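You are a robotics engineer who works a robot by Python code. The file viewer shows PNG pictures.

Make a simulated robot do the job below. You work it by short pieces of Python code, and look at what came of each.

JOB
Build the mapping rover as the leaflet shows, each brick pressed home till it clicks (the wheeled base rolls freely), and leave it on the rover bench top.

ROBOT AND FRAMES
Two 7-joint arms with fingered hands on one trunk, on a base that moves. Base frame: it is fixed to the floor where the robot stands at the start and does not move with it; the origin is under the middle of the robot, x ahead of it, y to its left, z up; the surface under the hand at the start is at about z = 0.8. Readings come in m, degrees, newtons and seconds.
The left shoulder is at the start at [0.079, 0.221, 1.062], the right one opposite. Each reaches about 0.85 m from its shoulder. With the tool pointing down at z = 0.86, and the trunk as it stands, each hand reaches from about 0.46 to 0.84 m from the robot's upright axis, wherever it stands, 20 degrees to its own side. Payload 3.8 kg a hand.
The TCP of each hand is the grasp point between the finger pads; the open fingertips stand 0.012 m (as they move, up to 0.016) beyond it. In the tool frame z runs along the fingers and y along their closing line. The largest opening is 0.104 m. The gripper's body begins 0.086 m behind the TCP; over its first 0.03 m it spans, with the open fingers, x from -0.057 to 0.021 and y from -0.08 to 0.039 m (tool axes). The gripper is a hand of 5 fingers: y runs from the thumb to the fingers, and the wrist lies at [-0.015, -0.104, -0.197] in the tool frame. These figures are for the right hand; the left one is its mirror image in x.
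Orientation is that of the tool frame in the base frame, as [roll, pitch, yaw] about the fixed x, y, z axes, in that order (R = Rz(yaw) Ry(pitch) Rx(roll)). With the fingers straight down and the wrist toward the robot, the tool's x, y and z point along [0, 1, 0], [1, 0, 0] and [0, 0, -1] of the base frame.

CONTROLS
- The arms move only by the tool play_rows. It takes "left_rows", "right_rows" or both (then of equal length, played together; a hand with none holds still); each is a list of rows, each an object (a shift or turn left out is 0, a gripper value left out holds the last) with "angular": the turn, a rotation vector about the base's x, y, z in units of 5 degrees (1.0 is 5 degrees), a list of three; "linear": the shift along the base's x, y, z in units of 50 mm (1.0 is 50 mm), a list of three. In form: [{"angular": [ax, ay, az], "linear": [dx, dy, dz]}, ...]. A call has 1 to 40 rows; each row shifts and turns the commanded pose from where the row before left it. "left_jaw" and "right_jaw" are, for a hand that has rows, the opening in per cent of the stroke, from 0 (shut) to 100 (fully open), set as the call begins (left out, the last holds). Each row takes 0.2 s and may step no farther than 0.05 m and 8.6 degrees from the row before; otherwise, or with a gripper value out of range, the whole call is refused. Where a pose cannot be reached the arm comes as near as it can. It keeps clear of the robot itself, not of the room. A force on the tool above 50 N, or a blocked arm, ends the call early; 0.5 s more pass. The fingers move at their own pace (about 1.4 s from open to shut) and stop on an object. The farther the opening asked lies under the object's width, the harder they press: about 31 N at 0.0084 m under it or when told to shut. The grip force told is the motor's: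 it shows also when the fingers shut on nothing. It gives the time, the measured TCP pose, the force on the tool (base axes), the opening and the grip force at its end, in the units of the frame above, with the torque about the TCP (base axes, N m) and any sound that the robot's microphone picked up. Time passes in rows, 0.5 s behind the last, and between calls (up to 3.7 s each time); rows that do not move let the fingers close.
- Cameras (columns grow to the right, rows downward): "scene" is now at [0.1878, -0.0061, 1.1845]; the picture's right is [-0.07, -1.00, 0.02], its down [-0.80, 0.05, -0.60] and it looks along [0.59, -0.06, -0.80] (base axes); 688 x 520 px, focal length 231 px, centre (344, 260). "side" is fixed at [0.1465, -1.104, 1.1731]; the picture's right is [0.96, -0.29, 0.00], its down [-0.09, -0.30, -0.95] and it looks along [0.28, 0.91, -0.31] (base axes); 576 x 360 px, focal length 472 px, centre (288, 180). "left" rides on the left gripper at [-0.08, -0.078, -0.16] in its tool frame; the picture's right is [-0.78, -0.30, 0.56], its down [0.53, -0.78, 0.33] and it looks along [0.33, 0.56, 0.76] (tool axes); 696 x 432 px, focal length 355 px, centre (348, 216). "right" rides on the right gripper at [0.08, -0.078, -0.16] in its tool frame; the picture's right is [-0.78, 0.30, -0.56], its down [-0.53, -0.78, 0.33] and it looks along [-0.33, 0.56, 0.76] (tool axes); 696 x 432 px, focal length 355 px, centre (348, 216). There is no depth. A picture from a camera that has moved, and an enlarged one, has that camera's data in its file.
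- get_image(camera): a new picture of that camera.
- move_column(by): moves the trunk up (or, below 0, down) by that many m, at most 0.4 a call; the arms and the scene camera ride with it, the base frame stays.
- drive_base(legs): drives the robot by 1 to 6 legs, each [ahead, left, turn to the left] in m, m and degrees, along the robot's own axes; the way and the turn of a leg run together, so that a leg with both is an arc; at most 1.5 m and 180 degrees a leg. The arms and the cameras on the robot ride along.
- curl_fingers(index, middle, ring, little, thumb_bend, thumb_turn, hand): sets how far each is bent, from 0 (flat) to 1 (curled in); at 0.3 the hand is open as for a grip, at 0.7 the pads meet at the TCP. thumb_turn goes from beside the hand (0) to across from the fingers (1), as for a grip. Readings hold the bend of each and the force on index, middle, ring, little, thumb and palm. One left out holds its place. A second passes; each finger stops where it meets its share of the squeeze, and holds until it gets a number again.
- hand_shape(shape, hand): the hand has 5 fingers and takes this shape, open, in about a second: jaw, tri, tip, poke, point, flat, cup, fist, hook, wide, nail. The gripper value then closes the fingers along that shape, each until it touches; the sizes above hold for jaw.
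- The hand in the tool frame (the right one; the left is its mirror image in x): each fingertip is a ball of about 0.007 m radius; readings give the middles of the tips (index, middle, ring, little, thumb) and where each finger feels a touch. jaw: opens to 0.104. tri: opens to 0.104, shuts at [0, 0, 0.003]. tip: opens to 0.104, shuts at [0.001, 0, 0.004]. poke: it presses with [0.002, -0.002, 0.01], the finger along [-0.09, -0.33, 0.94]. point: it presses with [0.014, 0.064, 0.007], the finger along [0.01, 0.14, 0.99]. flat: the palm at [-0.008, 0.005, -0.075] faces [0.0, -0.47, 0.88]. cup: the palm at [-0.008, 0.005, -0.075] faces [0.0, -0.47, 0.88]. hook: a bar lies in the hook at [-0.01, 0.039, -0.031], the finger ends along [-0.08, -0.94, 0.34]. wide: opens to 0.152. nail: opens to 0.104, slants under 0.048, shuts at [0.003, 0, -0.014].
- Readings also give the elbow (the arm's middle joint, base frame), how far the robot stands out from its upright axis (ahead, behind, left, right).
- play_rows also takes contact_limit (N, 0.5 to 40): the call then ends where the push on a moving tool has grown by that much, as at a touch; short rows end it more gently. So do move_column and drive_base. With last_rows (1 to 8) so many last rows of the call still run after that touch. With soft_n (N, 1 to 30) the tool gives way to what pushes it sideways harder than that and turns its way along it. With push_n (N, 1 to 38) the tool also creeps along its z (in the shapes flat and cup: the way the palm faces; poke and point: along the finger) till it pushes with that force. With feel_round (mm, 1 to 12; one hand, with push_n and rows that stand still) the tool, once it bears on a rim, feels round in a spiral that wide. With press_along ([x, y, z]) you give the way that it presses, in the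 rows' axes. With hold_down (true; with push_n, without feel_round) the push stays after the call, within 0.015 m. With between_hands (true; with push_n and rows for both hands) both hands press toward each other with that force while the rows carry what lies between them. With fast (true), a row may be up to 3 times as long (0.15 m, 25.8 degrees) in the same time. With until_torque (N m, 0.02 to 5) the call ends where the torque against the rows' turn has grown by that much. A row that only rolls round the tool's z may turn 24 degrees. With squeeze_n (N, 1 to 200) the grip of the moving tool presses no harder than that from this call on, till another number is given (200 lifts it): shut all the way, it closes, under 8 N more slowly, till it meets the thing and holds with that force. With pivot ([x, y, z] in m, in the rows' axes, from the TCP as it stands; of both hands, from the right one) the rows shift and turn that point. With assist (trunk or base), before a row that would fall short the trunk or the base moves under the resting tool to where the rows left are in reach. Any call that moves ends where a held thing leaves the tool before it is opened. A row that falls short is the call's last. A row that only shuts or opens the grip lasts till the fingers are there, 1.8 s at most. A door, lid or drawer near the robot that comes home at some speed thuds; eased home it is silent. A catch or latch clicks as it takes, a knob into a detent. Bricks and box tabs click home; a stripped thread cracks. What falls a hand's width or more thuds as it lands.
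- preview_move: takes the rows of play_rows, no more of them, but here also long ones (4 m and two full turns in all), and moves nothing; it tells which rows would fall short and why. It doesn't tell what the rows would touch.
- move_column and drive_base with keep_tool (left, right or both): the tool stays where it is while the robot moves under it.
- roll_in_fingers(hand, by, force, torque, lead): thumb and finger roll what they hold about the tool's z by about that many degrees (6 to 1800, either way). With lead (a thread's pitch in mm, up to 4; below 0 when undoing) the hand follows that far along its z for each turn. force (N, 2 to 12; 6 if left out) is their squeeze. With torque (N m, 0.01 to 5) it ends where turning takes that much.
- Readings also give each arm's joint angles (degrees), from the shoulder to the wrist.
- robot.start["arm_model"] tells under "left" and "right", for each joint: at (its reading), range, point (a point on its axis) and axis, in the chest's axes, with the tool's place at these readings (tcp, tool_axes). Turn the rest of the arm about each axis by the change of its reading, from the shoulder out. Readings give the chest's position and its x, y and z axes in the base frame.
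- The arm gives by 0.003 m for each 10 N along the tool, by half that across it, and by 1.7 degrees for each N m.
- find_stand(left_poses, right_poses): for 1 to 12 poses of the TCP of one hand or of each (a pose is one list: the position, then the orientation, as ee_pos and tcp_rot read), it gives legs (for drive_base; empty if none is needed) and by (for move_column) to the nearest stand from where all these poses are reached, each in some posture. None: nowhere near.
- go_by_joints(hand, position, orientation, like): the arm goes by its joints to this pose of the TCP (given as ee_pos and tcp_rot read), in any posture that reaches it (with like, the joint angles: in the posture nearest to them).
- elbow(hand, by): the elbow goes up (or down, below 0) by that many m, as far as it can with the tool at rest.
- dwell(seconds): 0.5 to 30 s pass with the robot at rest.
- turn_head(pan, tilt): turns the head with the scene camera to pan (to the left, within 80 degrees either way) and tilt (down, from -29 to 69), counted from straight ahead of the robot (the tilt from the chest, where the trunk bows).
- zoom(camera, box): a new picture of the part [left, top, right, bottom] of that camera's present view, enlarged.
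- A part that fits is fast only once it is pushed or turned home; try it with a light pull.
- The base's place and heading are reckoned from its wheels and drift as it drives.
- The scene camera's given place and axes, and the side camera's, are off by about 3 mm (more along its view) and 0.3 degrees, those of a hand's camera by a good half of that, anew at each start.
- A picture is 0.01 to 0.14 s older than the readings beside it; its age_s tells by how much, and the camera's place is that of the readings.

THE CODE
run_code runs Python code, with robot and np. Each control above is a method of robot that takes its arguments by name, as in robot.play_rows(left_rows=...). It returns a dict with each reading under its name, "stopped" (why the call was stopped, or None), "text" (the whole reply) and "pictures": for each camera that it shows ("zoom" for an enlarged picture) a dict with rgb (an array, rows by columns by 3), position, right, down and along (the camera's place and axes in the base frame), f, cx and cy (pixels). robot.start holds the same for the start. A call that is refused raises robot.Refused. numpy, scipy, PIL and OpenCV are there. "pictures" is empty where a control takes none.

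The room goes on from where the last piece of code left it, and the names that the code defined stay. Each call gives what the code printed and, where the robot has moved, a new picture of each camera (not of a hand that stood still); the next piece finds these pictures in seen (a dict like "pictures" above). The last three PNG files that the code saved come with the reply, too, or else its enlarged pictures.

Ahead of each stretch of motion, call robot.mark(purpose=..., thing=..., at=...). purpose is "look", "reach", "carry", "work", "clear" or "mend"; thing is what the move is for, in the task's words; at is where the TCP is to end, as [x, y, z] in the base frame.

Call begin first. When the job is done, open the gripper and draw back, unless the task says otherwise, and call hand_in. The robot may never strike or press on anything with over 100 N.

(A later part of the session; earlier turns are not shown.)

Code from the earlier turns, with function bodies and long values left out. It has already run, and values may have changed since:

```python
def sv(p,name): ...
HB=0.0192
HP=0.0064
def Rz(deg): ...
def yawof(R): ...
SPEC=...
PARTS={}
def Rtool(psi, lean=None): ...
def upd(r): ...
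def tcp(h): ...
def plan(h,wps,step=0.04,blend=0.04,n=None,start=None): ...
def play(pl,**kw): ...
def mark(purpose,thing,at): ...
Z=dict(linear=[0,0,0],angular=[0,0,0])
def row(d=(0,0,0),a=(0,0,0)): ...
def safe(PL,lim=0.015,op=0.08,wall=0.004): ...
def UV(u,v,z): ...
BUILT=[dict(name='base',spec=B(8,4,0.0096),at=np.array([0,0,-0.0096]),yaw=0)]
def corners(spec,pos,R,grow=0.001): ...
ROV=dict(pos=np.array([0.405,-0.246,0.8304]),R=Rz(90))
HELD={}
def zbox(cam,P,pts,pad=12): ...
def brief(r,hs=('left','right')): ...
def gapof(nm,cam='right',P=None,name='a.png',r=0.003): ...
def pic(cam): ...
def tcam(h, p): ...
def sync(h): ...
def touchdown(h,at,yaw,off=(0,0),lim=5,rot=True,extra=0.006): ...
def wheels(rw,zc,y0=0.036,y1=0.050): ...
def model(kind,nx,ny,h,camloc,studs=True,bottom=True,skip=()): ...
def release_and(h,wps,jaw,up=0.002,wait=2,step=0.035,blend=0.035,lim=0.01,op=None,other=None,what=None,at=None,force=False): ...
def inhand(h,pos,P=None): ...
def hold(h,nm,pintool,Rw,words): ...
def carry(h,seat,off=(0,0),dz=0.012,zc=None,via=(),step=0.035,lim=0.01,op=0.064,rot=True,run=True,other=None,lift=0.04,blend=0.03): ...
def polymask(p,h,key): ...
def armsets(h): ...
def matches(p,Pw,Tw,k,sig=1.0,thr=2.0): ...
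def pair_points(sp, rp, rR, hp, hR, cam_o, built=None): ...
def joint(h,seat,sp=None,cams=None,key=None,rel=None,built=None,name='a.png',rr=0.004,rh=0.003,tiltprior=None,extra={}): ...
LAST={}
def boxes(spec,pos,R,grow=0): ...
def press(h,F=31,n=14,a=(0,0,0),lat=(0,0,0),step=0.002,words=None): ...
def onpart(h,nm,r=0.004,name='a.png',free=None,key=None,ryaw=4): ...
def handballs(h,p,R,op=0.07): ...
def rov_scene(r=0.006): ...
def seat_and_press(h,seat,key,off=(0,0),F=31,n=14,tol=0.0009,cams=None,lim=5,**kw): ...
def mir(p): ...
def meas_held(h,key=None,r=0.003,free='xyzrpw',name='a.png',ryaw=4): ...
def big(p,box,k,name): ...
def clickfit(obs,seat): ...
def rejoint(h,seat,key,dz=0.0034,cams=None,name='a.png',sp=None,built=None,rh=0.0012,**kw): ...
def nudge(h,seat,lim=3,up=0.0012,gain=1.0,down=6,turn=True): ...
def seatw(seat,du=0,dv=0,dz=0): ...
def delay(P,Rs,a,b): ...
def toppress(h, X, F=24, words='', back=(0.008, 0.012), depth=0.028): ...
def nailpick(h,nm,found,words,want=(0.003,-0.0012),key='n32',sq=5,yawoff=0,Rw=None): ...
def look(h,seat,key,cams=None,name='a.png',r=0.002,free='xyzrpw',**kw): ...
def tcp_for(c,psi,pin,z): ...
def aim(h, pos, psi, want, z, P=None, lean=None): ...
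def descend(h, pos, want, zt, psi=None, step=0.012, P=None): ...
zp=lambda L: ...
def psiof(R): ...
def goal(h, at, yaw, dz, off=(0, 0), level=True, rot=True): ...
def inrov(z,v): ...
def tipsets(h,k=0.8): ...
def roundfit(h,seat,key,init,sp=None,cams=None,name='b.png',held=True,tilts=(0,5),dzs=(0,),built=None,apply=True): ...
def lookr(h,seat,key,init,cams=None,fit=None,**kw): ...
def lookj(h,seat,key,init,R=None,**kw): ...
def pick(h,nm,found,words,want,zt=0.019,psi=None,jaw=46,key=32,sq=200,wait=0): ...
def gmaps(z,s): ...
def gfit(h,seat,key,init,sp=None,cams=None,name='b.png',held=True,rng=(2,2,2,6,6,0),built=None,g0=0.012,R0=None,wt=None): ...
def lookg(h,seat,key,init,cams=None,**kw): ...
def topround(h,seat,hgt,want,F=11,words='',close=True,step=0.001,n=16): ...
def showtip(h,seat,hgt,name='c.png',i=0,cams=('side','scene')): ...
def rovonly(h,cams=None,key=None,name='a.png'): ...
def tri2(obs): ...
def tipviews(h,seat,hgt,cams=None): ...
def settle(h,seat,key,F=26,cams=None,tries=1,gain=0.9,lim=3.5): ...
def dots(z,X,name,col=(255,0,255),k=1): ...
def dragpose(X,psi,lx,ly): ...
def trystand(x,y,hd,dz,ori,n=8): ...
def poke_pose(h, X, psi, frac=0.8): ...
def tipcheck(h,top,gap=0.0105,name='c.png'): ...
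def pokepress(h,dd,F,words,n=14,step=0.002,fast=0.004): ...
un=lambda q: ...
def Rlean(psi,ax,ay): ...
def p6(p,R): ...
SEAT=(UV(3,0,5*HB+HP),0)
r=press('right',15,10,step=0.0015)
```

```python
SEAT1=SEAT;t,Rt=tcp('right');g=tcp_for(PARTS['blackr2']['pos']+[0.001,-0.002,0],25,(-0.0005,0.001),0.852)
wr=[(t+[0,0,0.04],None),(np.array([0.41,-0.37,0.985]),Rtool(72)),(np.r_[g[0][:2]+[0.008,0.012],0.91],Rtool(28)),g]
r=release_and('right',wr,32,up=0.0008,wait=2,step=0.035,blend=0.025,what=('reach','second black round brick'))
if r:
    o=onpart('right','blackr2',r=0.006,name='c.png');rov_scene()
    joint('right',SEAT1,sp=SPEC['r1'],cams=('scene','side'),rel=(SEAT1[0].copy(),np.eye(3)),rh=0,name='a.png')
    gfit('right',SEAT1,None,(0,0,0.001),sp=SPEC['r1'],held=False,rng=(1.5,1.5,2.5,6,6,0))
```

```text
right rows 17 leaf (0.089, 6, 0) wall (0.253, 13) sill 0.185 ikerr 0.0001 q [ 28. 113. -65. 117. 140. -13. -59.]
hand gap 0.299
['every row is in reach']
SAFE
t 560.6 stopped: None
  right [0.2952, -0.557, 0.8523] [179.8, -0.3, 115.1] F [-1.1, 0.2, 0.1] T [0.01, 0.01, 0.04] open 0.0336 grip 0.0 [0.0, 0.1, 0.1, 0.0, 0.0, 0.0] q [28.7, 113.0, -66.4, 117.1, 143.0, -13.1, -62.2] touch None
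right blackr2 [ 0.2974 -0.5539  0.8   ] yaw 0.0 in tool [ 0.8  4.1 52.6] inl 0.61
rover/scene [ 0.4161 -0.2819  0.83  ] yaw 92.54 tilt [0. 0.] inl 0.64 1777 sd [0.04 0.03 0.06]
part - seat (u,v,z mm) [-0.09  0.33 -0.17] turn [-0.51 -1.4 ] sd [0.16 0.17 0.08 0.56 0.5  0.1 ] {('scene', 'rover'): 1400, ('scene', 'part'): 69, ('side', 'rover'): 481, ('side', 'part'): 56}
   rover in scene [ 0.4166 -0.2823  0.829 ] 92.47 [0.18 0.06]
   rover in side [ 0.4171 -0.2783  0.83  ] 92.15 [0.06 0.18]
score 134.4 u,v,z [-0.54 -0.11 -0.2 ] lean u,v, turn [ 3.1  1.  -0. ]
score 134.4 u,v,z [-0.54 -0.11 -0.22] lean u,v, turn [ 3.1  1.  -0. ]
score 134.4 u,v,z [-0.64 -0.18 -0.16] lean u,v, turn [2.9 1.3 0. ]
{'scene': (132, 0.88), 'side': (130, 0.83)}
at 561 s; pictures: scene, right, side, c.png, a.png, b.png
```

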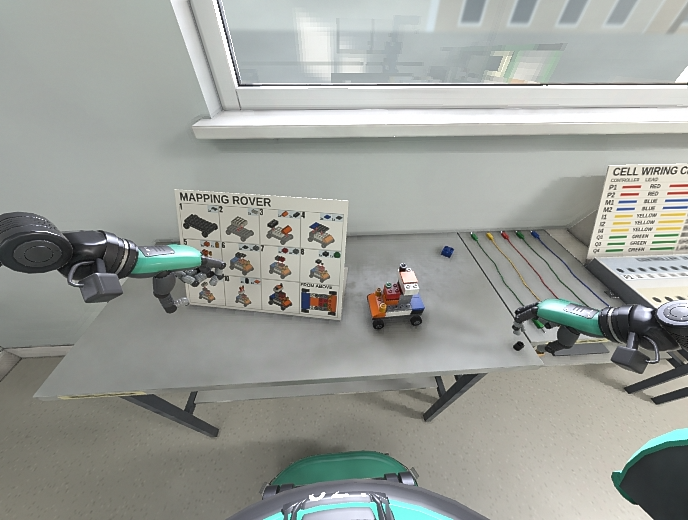

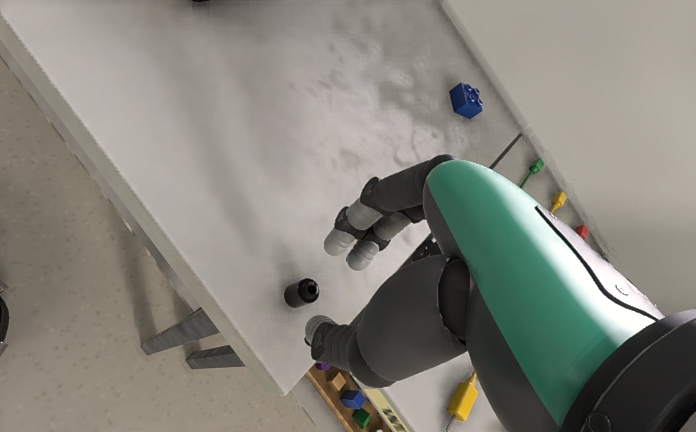

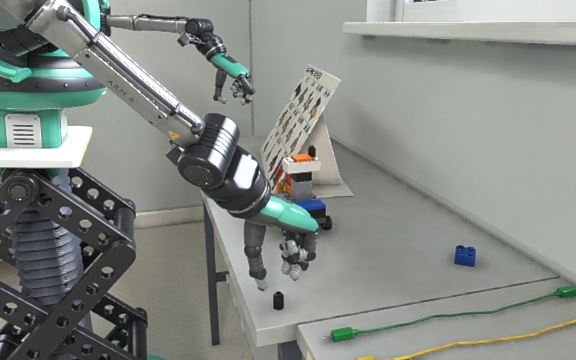

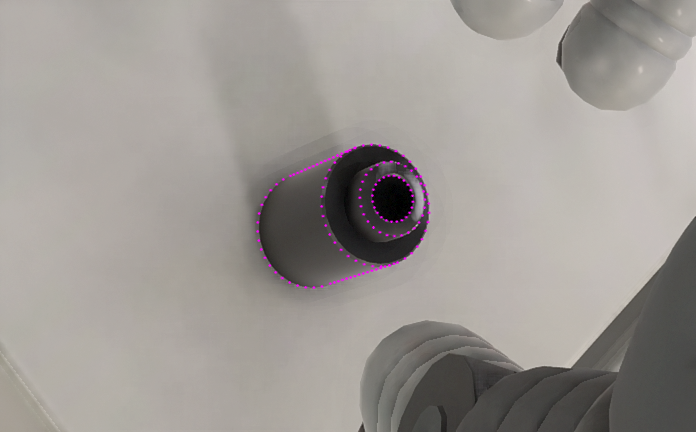

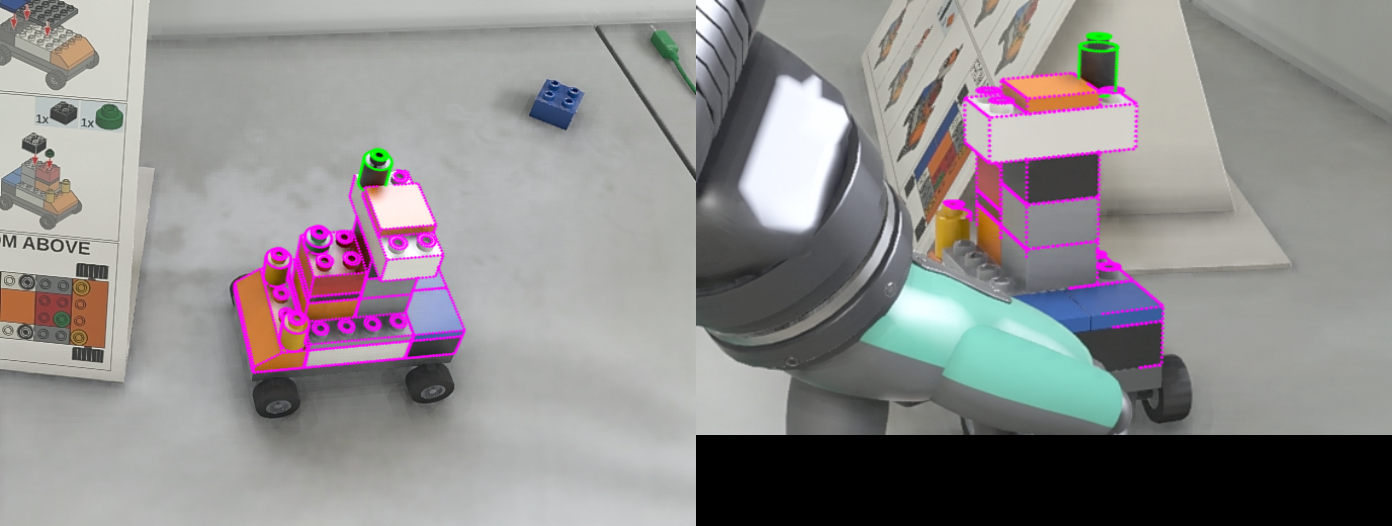

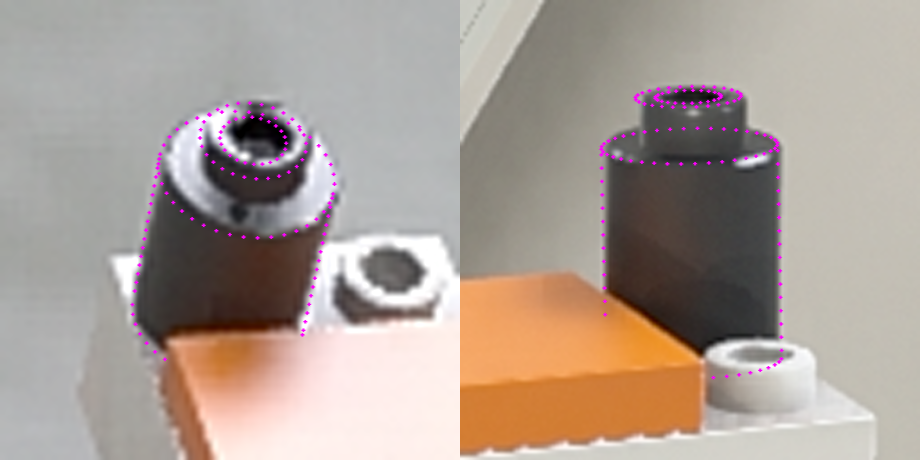

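```python
BUILT.append(dict(name='blackr1',spec=SPEC['r1'],at=SEAT1[0].copy(),yaw=0))
PARTS['blackr2']['pos']=o[0].copy()
w=descend('right',o[0],(-0.0005,0.001),0.0185,25);PL={'right':plan('right',w,0.008,0.004)}
if safe(PL,op=0.034):
    mark('reach','second black round brick',w[-1][0]);r=play(PL,right_jaw=32,squeeze_n=7);brief(r,['right']);print(r['right_fingertips'])
    o=onpart('right','blackr2',r=0.003)
```

```text
right rows 6 leaf (0.38, 5, 4) wall (0.405, 9) sill 0.398 ikerr 0.0001 q [ 25. 108. -66. 114. 141. -10. -62.]
hand gap 0.602
['every row is in reach']
SAFE
t 562.1 stopped: None
  right [0.2969, -0.5521, 0.8172] [180.0, 0.1, 115.2] F [0.5, -0.2, 0.5] T [0.01, -0.03, -0.02] open 0.0336 grip 0.1 [0.0, 0.0, 0.0, 0.1, 0.1, 0.0] q [25.0, 107.5, -66.0, 114.2, 139.5, -9.5, -61.3] touch None
[[0.0088, 0.0231, 0.0035], [-0.0091, 0.0243, 0.0045], [-0.0249, -0.0067, -0.0558], [-0.0365, -0.0081, -0.062], [0.0001, -0.0257, 0.003]]
right blackr2 [ 0.2986 -0.554   0.8   ] yaw 0.0 in tool [-1.7  0.1 17.4] inl 0.65
at 562 s; pictures: scene, right, side, a.png
```

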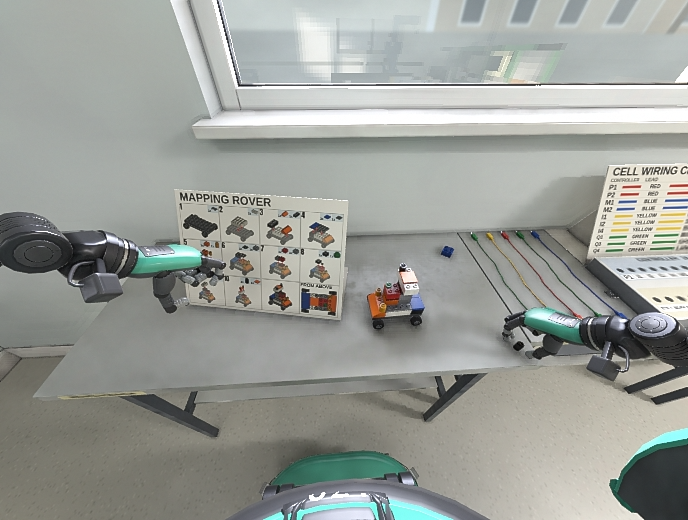

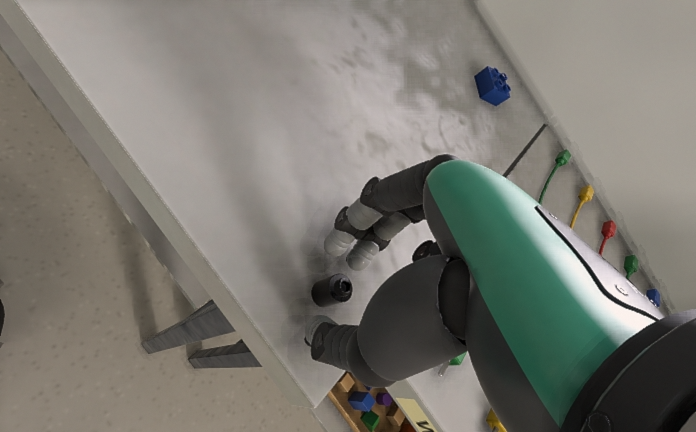

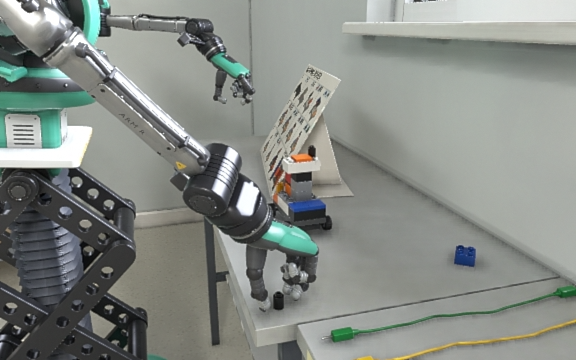

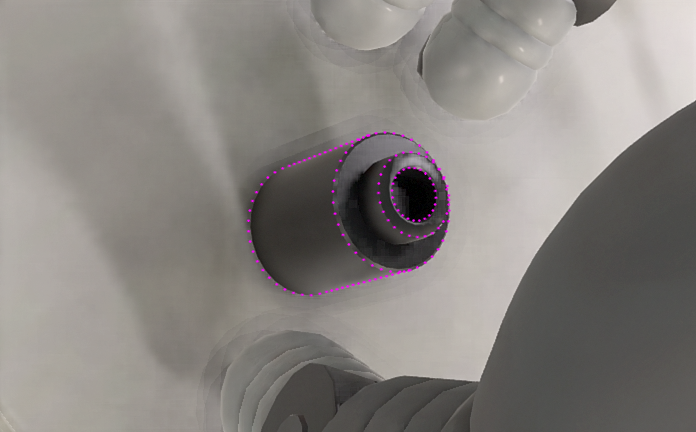

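```python
t,Rt=tcp('right');dd=Rt@np.array([-0.0009,-0.0006,-0.0012])
r=upd(robot.play_rows(right_rows=[row(dd)]+[Z]*3,right_jaw=0,squeeze_n=7));brief(r,['right'])
r=upd(robot.play_rows(right_rows=[Z],right_jaw=0,squeeze_n=14));brief(r,['right']);print(r['right_fingertips'])
t,Rt=tcp('right');hold('right','blackr2',Rt.T@(o[0]-t),np.eye(3),'second black round brick');meas_held('right','rR',r=0,free='xyrp')
Hd=HELD['right'];P=pic('side');z=zbox('side',P,corners(Hd['spec'],Hd['pos'],Hd['Rw']),14);sv(z,'c.png')
```

```text
t 563.4 stopped: None
  right [0.2984, -0.554, 0.817] [180.0, 0.2, 115.2] F [-0.3, 0.1, 0.6] T [0.02, 0.02, -0.03] open 0.0091 grip 2.4 [0.7, 0.2, 0.1, 0.0, 0.5, 0.0] q [25.5, 107.7, -66.3, 114.2, 139.7, -9.8, -61.5] touch [[0.0051, 0.0054, 0.0037], None, None, None, [0.0007, -0.0087, 0.0029]]
  + right_mean force : [0.1, -0.05, 0.31]
t 564.2 stopped: None
  right [0.2983, -0.554, 0.8168] [180.0, 0.2, 115.2] F [0.0, -0.2, -0.4] T [0.0, -0.02, -0.03] open 0.0082 grip 10.1 [3.6, 4.4, 0.0, 0.0, 9.0, 0.1] q [25.5, 107.6, -66.3, 114.2, 139.7, -9.7, -61.5] touch [[0.0065, 0.0059, 0.004], [-0.0049, 0.0064, 0.0044], None, None, [0.0004, -0.0069, 0.0025]]
  + right_mean force : [0.15, -0.15, 0.36]
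[[0.0096, 0.01, 0.0038], [-0.0093, 0.0091, 0.004], [-0.0251, -0.0066, -0.06], [-0.0364, -0.0076, -0.0658], [0.0, -0.0137, 0.0029]]
held [ 0.2987 -0.5539  0.8   ] yaw 0.01 tilt [ 1.44 -1.19] in tool [-0.1  1.3 18.1] inl 0.28 sd [0.09 0.08 0.26 0.25]
at 564 s; pictures: scene, right, side, a.png, c.png
```

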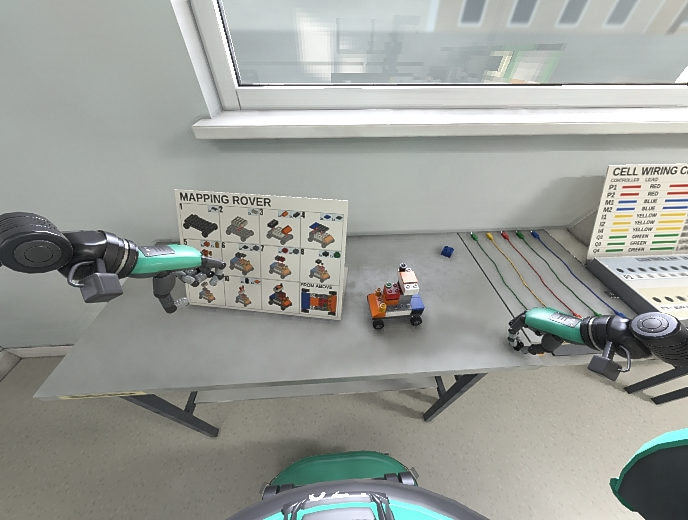

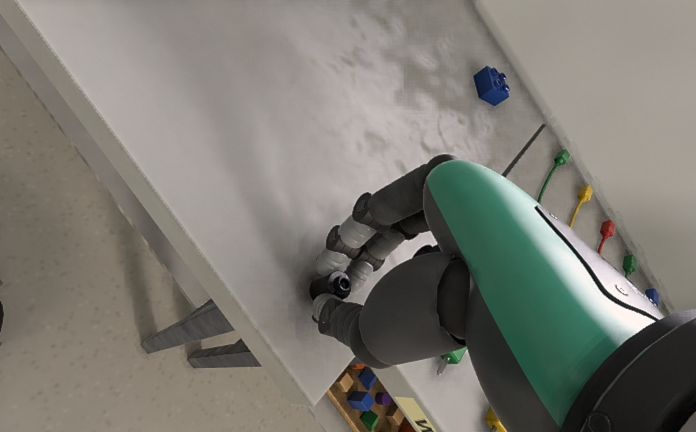

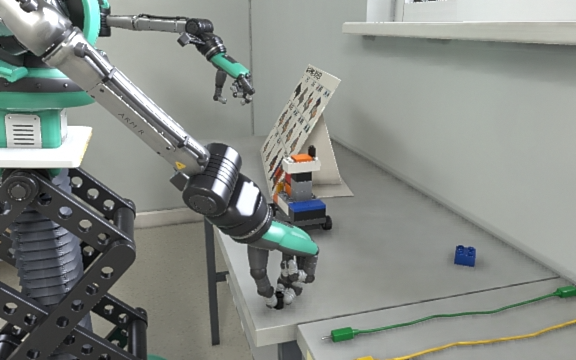

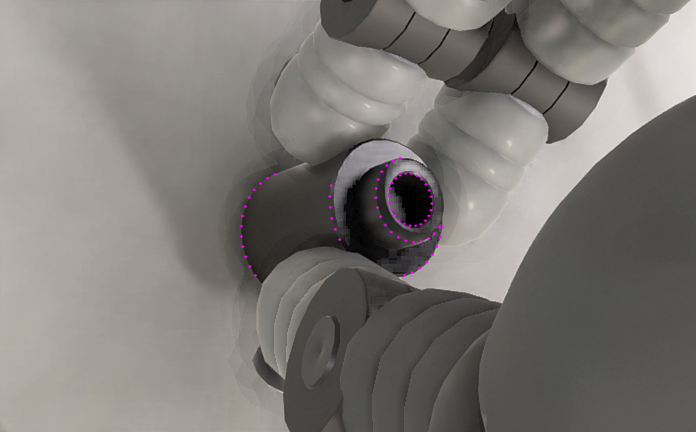

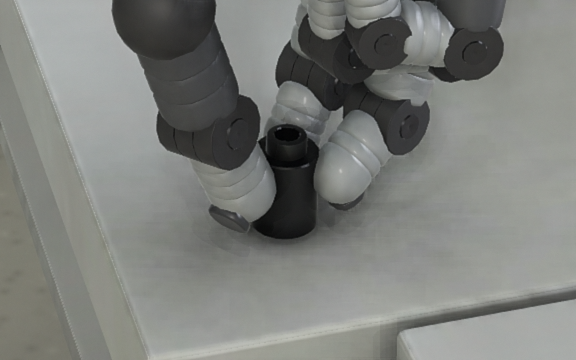

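```python
Hd=HELD['right'];t,Rt=tcp('right');Hd['R']=Rt.T@np.eye(3);Hd.update(psi=100,level=True)
SEAT=(UV(3,3,5*HB+HP),0);g=goal('right',*SEAT,0.010,(0,0.001));print(g[0])
r=carry('right',SEAT,off=(0,0.001),dz=0.010,zc=0.982,lift=0.06,via=[(np.array([0.37,-0.38,0.978]),Rtool(75))],step=0.03,blend=0.025,op=0.03)
if r:
    print(r['right_fingertips']);sync('right');rR=Rz(yawof(ROV['R']));init=rR.T@(Hd['pos']-np.r_[ROV['pos'][:2],0.8318])-SEAT[0];print(init)
    lookg('right',SEAT,'rR',init,rng=(3,3,3,8,8,0))
```

```text
[ 0.3904 -0.2908  0.9596]
right rows 22 leaf (0.117, 7, 22) wall (0.282, 13) sill 0.214 ikerr 0.0002 q [ 47.  48. -34. 103.  95. -92. -58.]
hand gap 0.301
['every row is in reach']
SAFE
t 569.0 stopped: None
  right [0.3897, -0.2906, 0.9615] [-179.6, 0.2, -170.6] F [0.1, 0.6, -0.1] T [0.01, 0.02, -0.01] open 0.0078 grip 9.7 [3.9, 5.8, 0.1, 0.0, 8.9, 0.0] q [47.2, 49.0, -34.6, 103.7, 95.9, -91.4, -57.9] touch [[0.0044, 0.005, 0.0039], [-0.006, 0.0046, 0.003], None, None, [-0.0009, -0.0076, 0.0032]]
[[0.0086, 0.0094, 0.0043], [-0.0093, 0.0083, 0.0031], [-0.0254, -0.0045, -0.066], [-0.0368, -0.0058, -0.0714], [-0.0008, -0.013, 0.0031]]
[-0.      0.0018  0.0091]
part - seat (u,v,z mm) [-2.49  1.43  9.46] turn [-0.03  0.27] sd [0.09 0.07 0.11 0.16 0.22 0.1 ] {('right', 'rover'): 1617, ('right', 'part'): 105, ('scene', 'rover'): 1258, ('scene', 'part'): 31, ('side', 'rover'): 937, ('side', 'part'): 22}
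   rover in right [ 0.415  -0.2789  0.8328] 92.33 [0.04 0.27]
   rover in scene [ 0.4169 -0.2822  0.8286] 92.48 [0.22 0.11]
   rover in side [ 0.4171 -0.2782  0.8299] 92.33 [0.06 0.11]
   in tool [ 0.1  1.2 16.8]
score 131.3 u,v,z [-2.66  1.41  9.6 ] lean u,v, turn [0.4 0.3 0. ]
score 131.3 u,v,z [-2.66  1.41  9.6 ] lean u,v, turn [0.4 0.3 0. ]
score 131.3 u,v,z [-2.64  1.42  9.59] lean u,v, turn [0.4 0.3 0. ]
{'right': (56, 0.85), 'scene': (63, 0.89), 'side': (127, 0.66)}
at 569 s; pictures: scene, right, side, a.png, b.png
```

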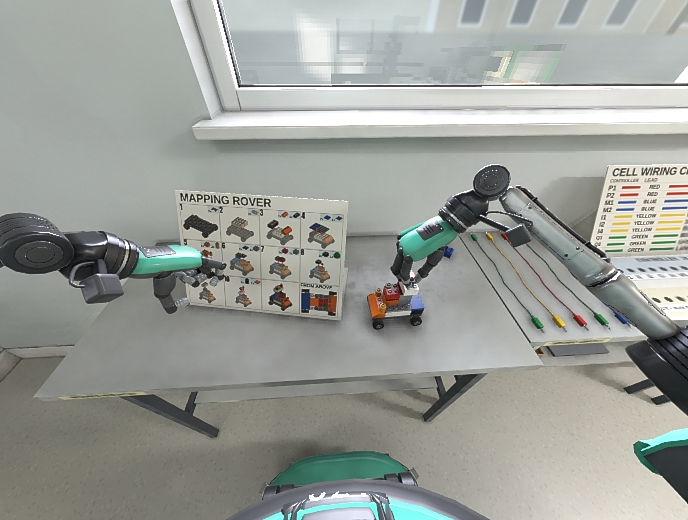

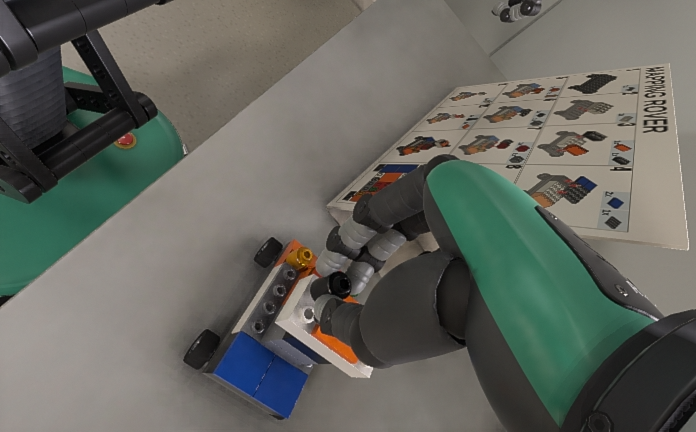

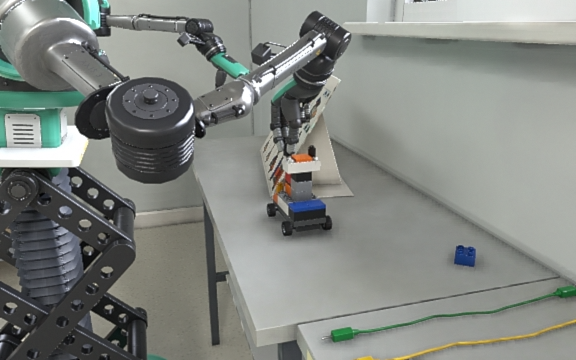

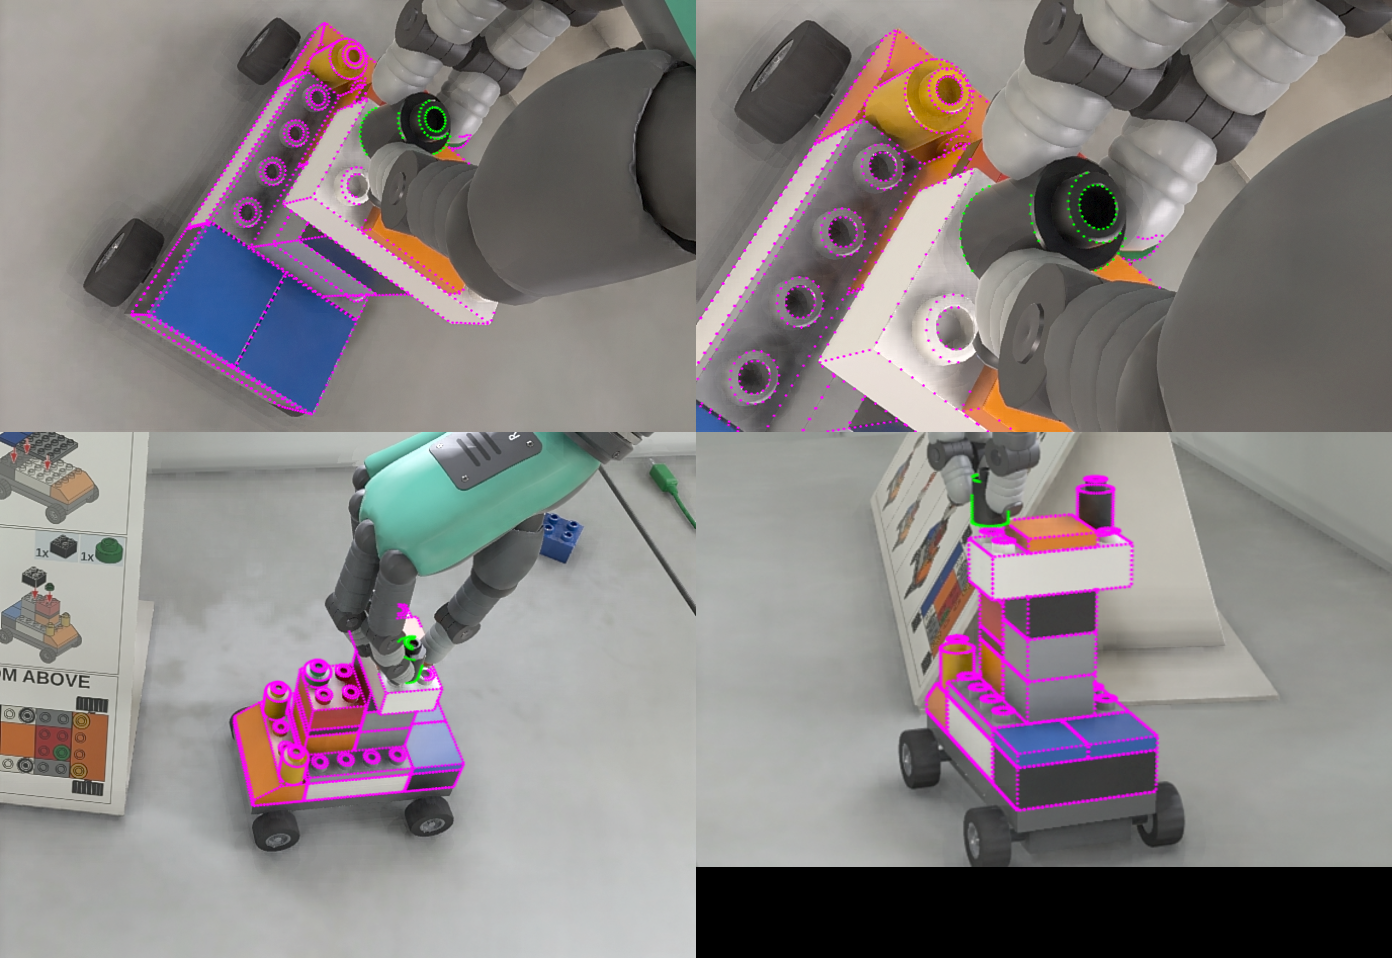

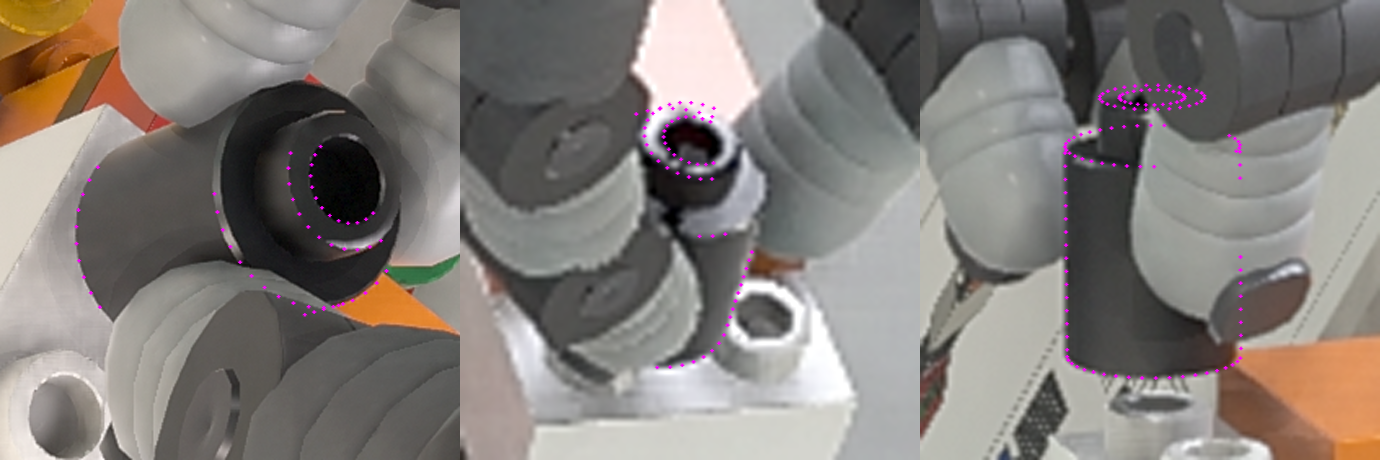

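```python
ROV['R']=Rz(yawof(ROV['R']))
r=touchdown('right',*SEAT,off=(-0.0002,0.0004),lim=3,rot=False,extra=0.004)
lookg('right',SEAT,'rR',(0,0,0.0036),rng=(2,2,1.3,6,6,0))
```

```text
t 570.8 stopped: stopped in row 7 (right hand): the force on the tool changed by as much as was asked; the commanded pose now lies on the row's line, as far along as the tool got
  right [0.3905, -0.2896, 0.9562] [-179.6, 0.2, -170.7] F [0.8, 0.4, 0.6] T [0.0, 0.0, -0.02] open 0.0072 grip 14.0 [6.6, 8.7, 0.1, 0.1, 13.2, 0.0] q [46.8, 48.7, -34.9, 103.5, 95.4, -91.0, -58.2] touch [[0.0054, 0.0064, 0.0043], [-0.0061, 0.0048, 0.0052], None, None, [-0.0006, -0.007, 0.0022]]
part - seat (u,v,z mm) [-0.44  0.72  4.61] turn [0.22 0.29] sd [0.11 0.07 0.11 0.18 0.24 0.1 ] {('right', 'rover'): 1607, ('right', 'part'): 104, ('scene', 'rover'): 1197, ('scene', 'part'): 29, ('side', 'rover'): 925, ('side', 'part'): 16}
   rover in right [ 0.4157 -0.2799  0.833 ] 92.44 [0.08 0.37]
   rover in scene [ 0.4166 -0.2825  0.8287] 92.51 [0.22 0.06]
   rover in side [ 0.4172 -0.2783  0.8299] 92.33 [0.06 0.09]
   in tool [ 0.7  1.2 16.7]
score 133.3 u,v,z [-0.23  0.71  4.41] lean u,v, turn [-0.1 -0.2 -0. ]
score 133.3 u,v,z [-0.23  0.72  4.41] lean u,v, turn [-0.1 -0.2  0. ]
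score 133.3 u,v,z [-0.23  0.71  4.42] lean u,v, turn [-0.1 -0.2 -0. ]
{'right': (66, 0.86), 'scene': (53, 0.87), 'side': (128, 0.64)}
at 571 s; pictures: scene, right, side, a.png, b.png
```

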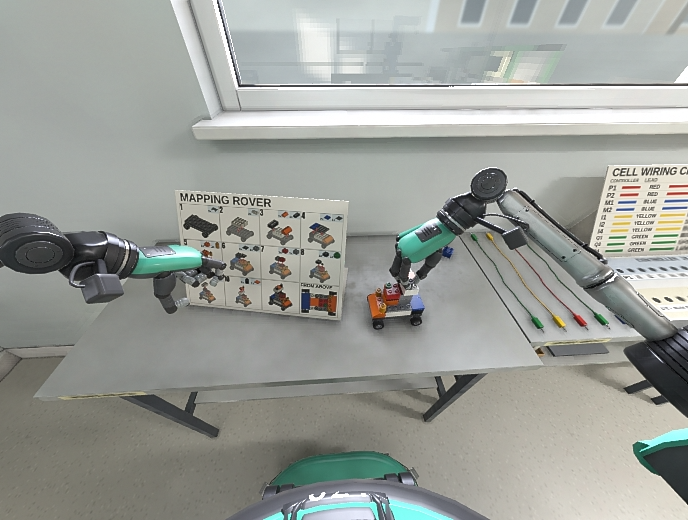

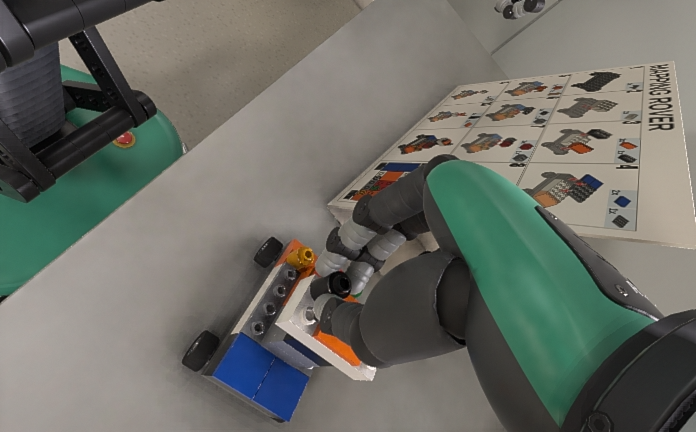

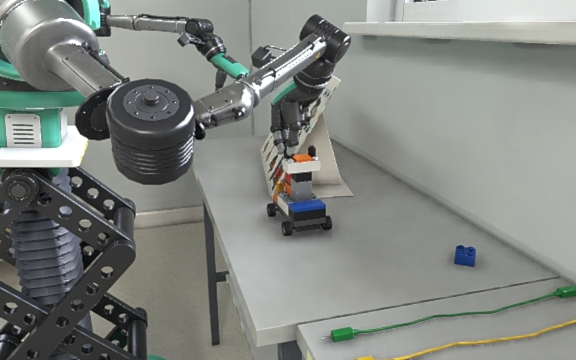

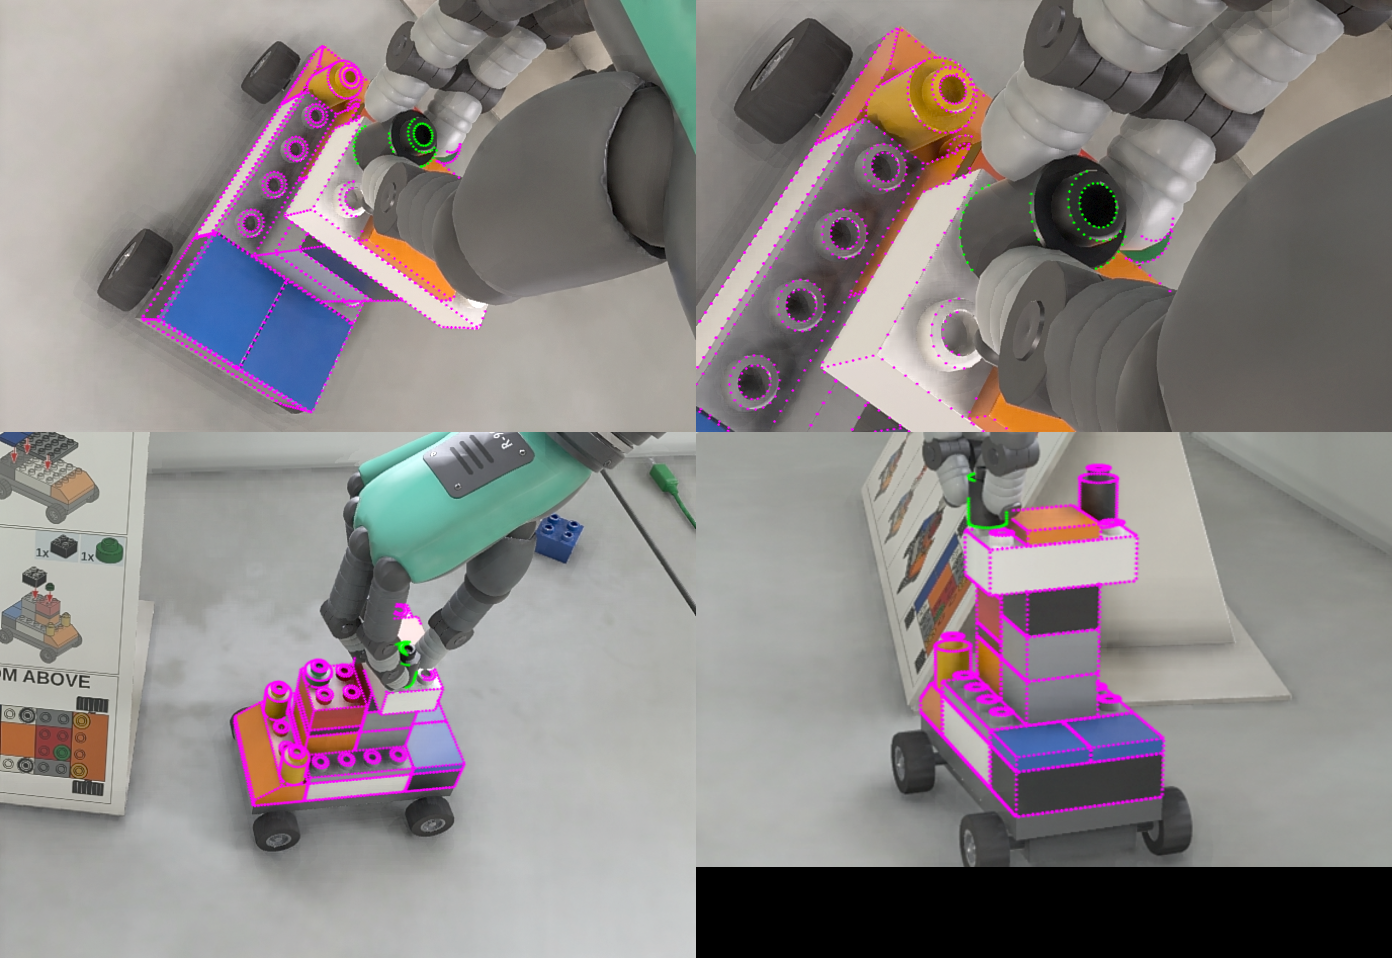

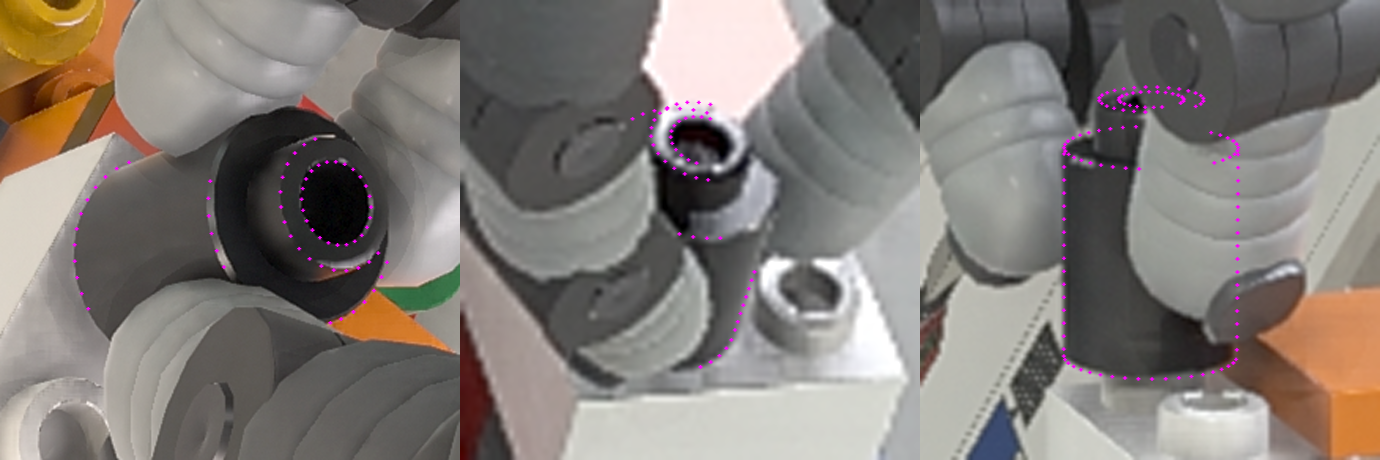

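```python
d=-(Rz(yawof(ROV['R']))@np.array([-0.0002,0.0008,0]))
mark('work','second black round brick',tcp('right')[0]+d-[0,0,0.0015])
r=upd(robot.play_rows(right_rows=[row(d/3)]*3+[Z]*2,push_n=2,press_along=[0,0,-1]));brief(r,['right'])
lookg('right',SEAT,'rR',(0,0,0.0034),rng=(1.5,1.5,1.5,6,6,0))
```

```text
t 572.3 stopped: None
  right [0.3901, -0.29, 0.9553] [-179.6, 0.2, -170.7] F [-0.2, 0.8, 1.0] T [0.03, 0.01, 0.01] open 0.0074 grip 10.3 [5.0, 6.3, 0.0, 0.1, 9.4, 0.0] q [47.0, 48.6, -34.9, 103.2, 95.3, -91.1, -58.3] touch [[0.0057, 0.0065, 0.0036], [-0.0061, 0.0053, 0.005], None, None, [0.0005, -0.0079, 0.0029]]
  + right_mean force : [-0.01, 0.11, 2.24]
part - seat (u,v,z mm) [-0.6   0.28  5.13] turn [-3.75  1.81] sd [0.11 0.08 0.13 0.22 0.27 0.1 ] {('right', 'rover'): 1623, ('right', 'part'): 60, ('scene', 'rover'): 1233, ('scene', 'part'): 15, ('side', 'rover'): 954, ('side', 'part'): 24}
   rover in right [ 0.4155 -0.2789  0.8318] 92.4 [-0.    0.37]
   rover in scene [ 0.4166 -0.283   0.8288] 92.46 [0.19 0.12]
   rover in side [ 0.4172 -0.2785  0.8299] 92.39 [0.11 0.09]
   in tool [ 0.8  0.8 16. ]
score 141.6 u,v,z [-0.48  0.45  4.5 ] lean u,v, turn [-0.4 -1.1 -0. ]
score 141.6 u,v,z [-0.48  0.45  4.5 ] lean u,v, turn [-0.4 -1.1  0. ]
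score 141.6 u,v,z [-0.48  0.44  4.5 ] lean u,v, turn [-0.4 -1.1  0. ]
{'right': (69, 0.86), 'scene': (59, 0.91), 'side': (134, 0.63)}
at 572 s; pictures: scene, side, a.png, b.png
```

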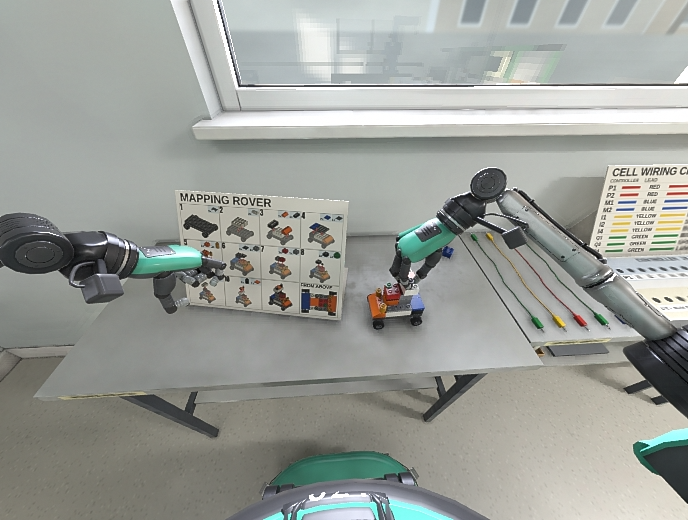

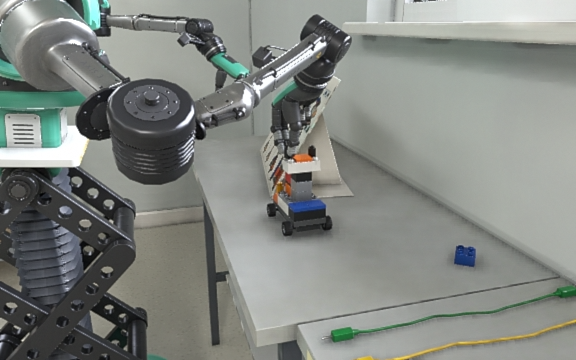

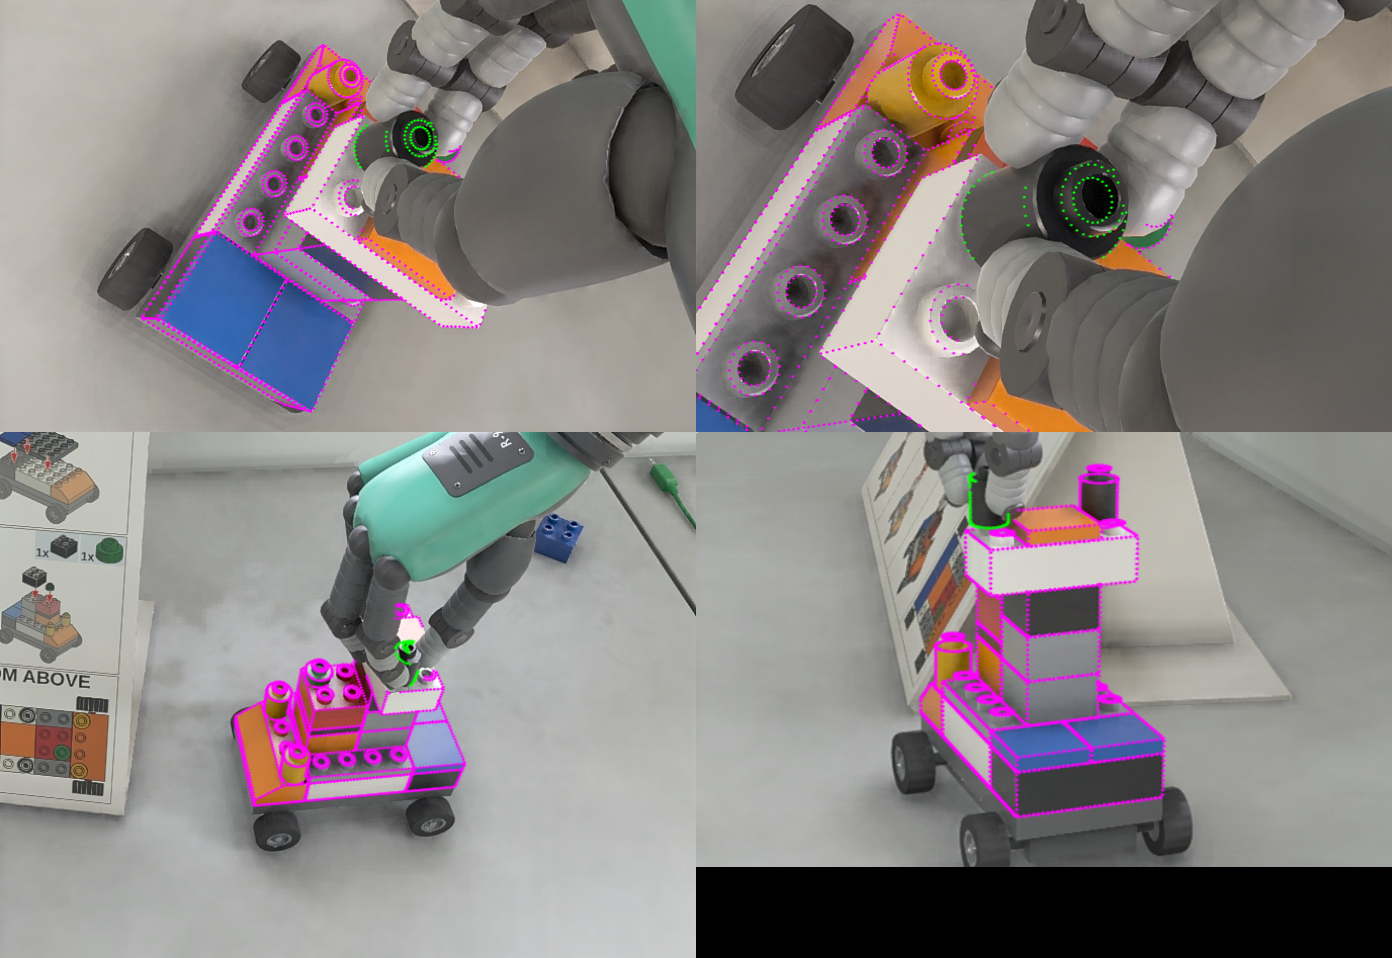

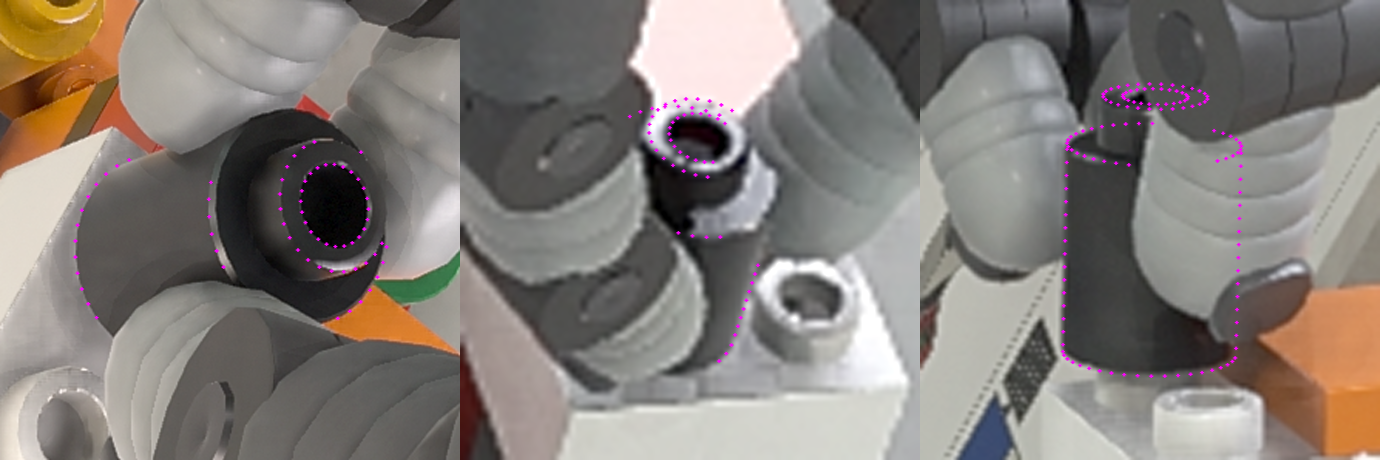

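```python
ROV['R']=Rz(yawof(ROV['R']));LAST['d']=np.array([-0.0006,0.0003,0.004])
r=nudge('right',SEAT,lim=3,up=0.001,down=7)
lookg('right',SEAT,'rR',(0,0,0.0036),rng=(1.5,1.5,1.4,6,6,0))
```

```text
t 574.5 stopped: stopped in row 8 (right hand): the force on the tool changed by as much as was asked; the commanded pose now lies on the row's line, as far along as the tool got
  right [0.3913, -0.2891, 0.9546] [-179.6, 0.2, -170.7] F [1.3, 0.5, 0.6] T [0.0, -0.02, 0.03] open 0.0074 grip 12.4 [6.9, 9.0, 0.1, 0.0, 10.9, 0.0] q [46.7, 48.6, -35.0, 103.3, 95.2, -90.9, -58.4] touch [[0.0055, 0.0059, 0.0032], [-0.005, 0.0048, 0.0058], None, None, [0.0002, -0.0081, 0.0027]]
part - seat (u,v,z mm) [ 0.35 -0.13  2.27] turn [-0.11 -1.13] sd [0.1  0.08 0.12 0.18 0.24 0.1 ] {('right', 'rover'): 1613, ('right', 'part'): 107, ('scene', 'rover'): 1200, ('scene', 'part'): 34, ('side', 'rover'): 909, ('side', 'part'): 13}
   rover in right [ 0.415  -0.2795  0.8329] 92.33 [-0.2   0.29]
   rover in scene [ 0.4167 -0.2833  0.8287] 92.47 [0.09 0.07]
   rover in side [ 0.4172 -0.2788  0.8299] 92.28 [-0.09  0.05]
   in tool [ 0.8  0.9 16.7]
score 138.3 u,v,z [ 0.48 -0.11  2.29] lean u,v, turn [-0.4 -1.2 -0. ]
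score 138.3 u,v,z [ 0.47 -0.11  2.29] lean u,v, turn [-0.4 -1.2 -0. ]
score 138.3 u,v,z [ 0.46 -0.11  2.29] lean u,v, turn [-0.4 -1.2  0. ]
{'right': (68, 0.86), 'scene': (58, 0.88), 'side': (129, 0.64)}
at 574 s; pictures: scene, side, a.png, b.png
```

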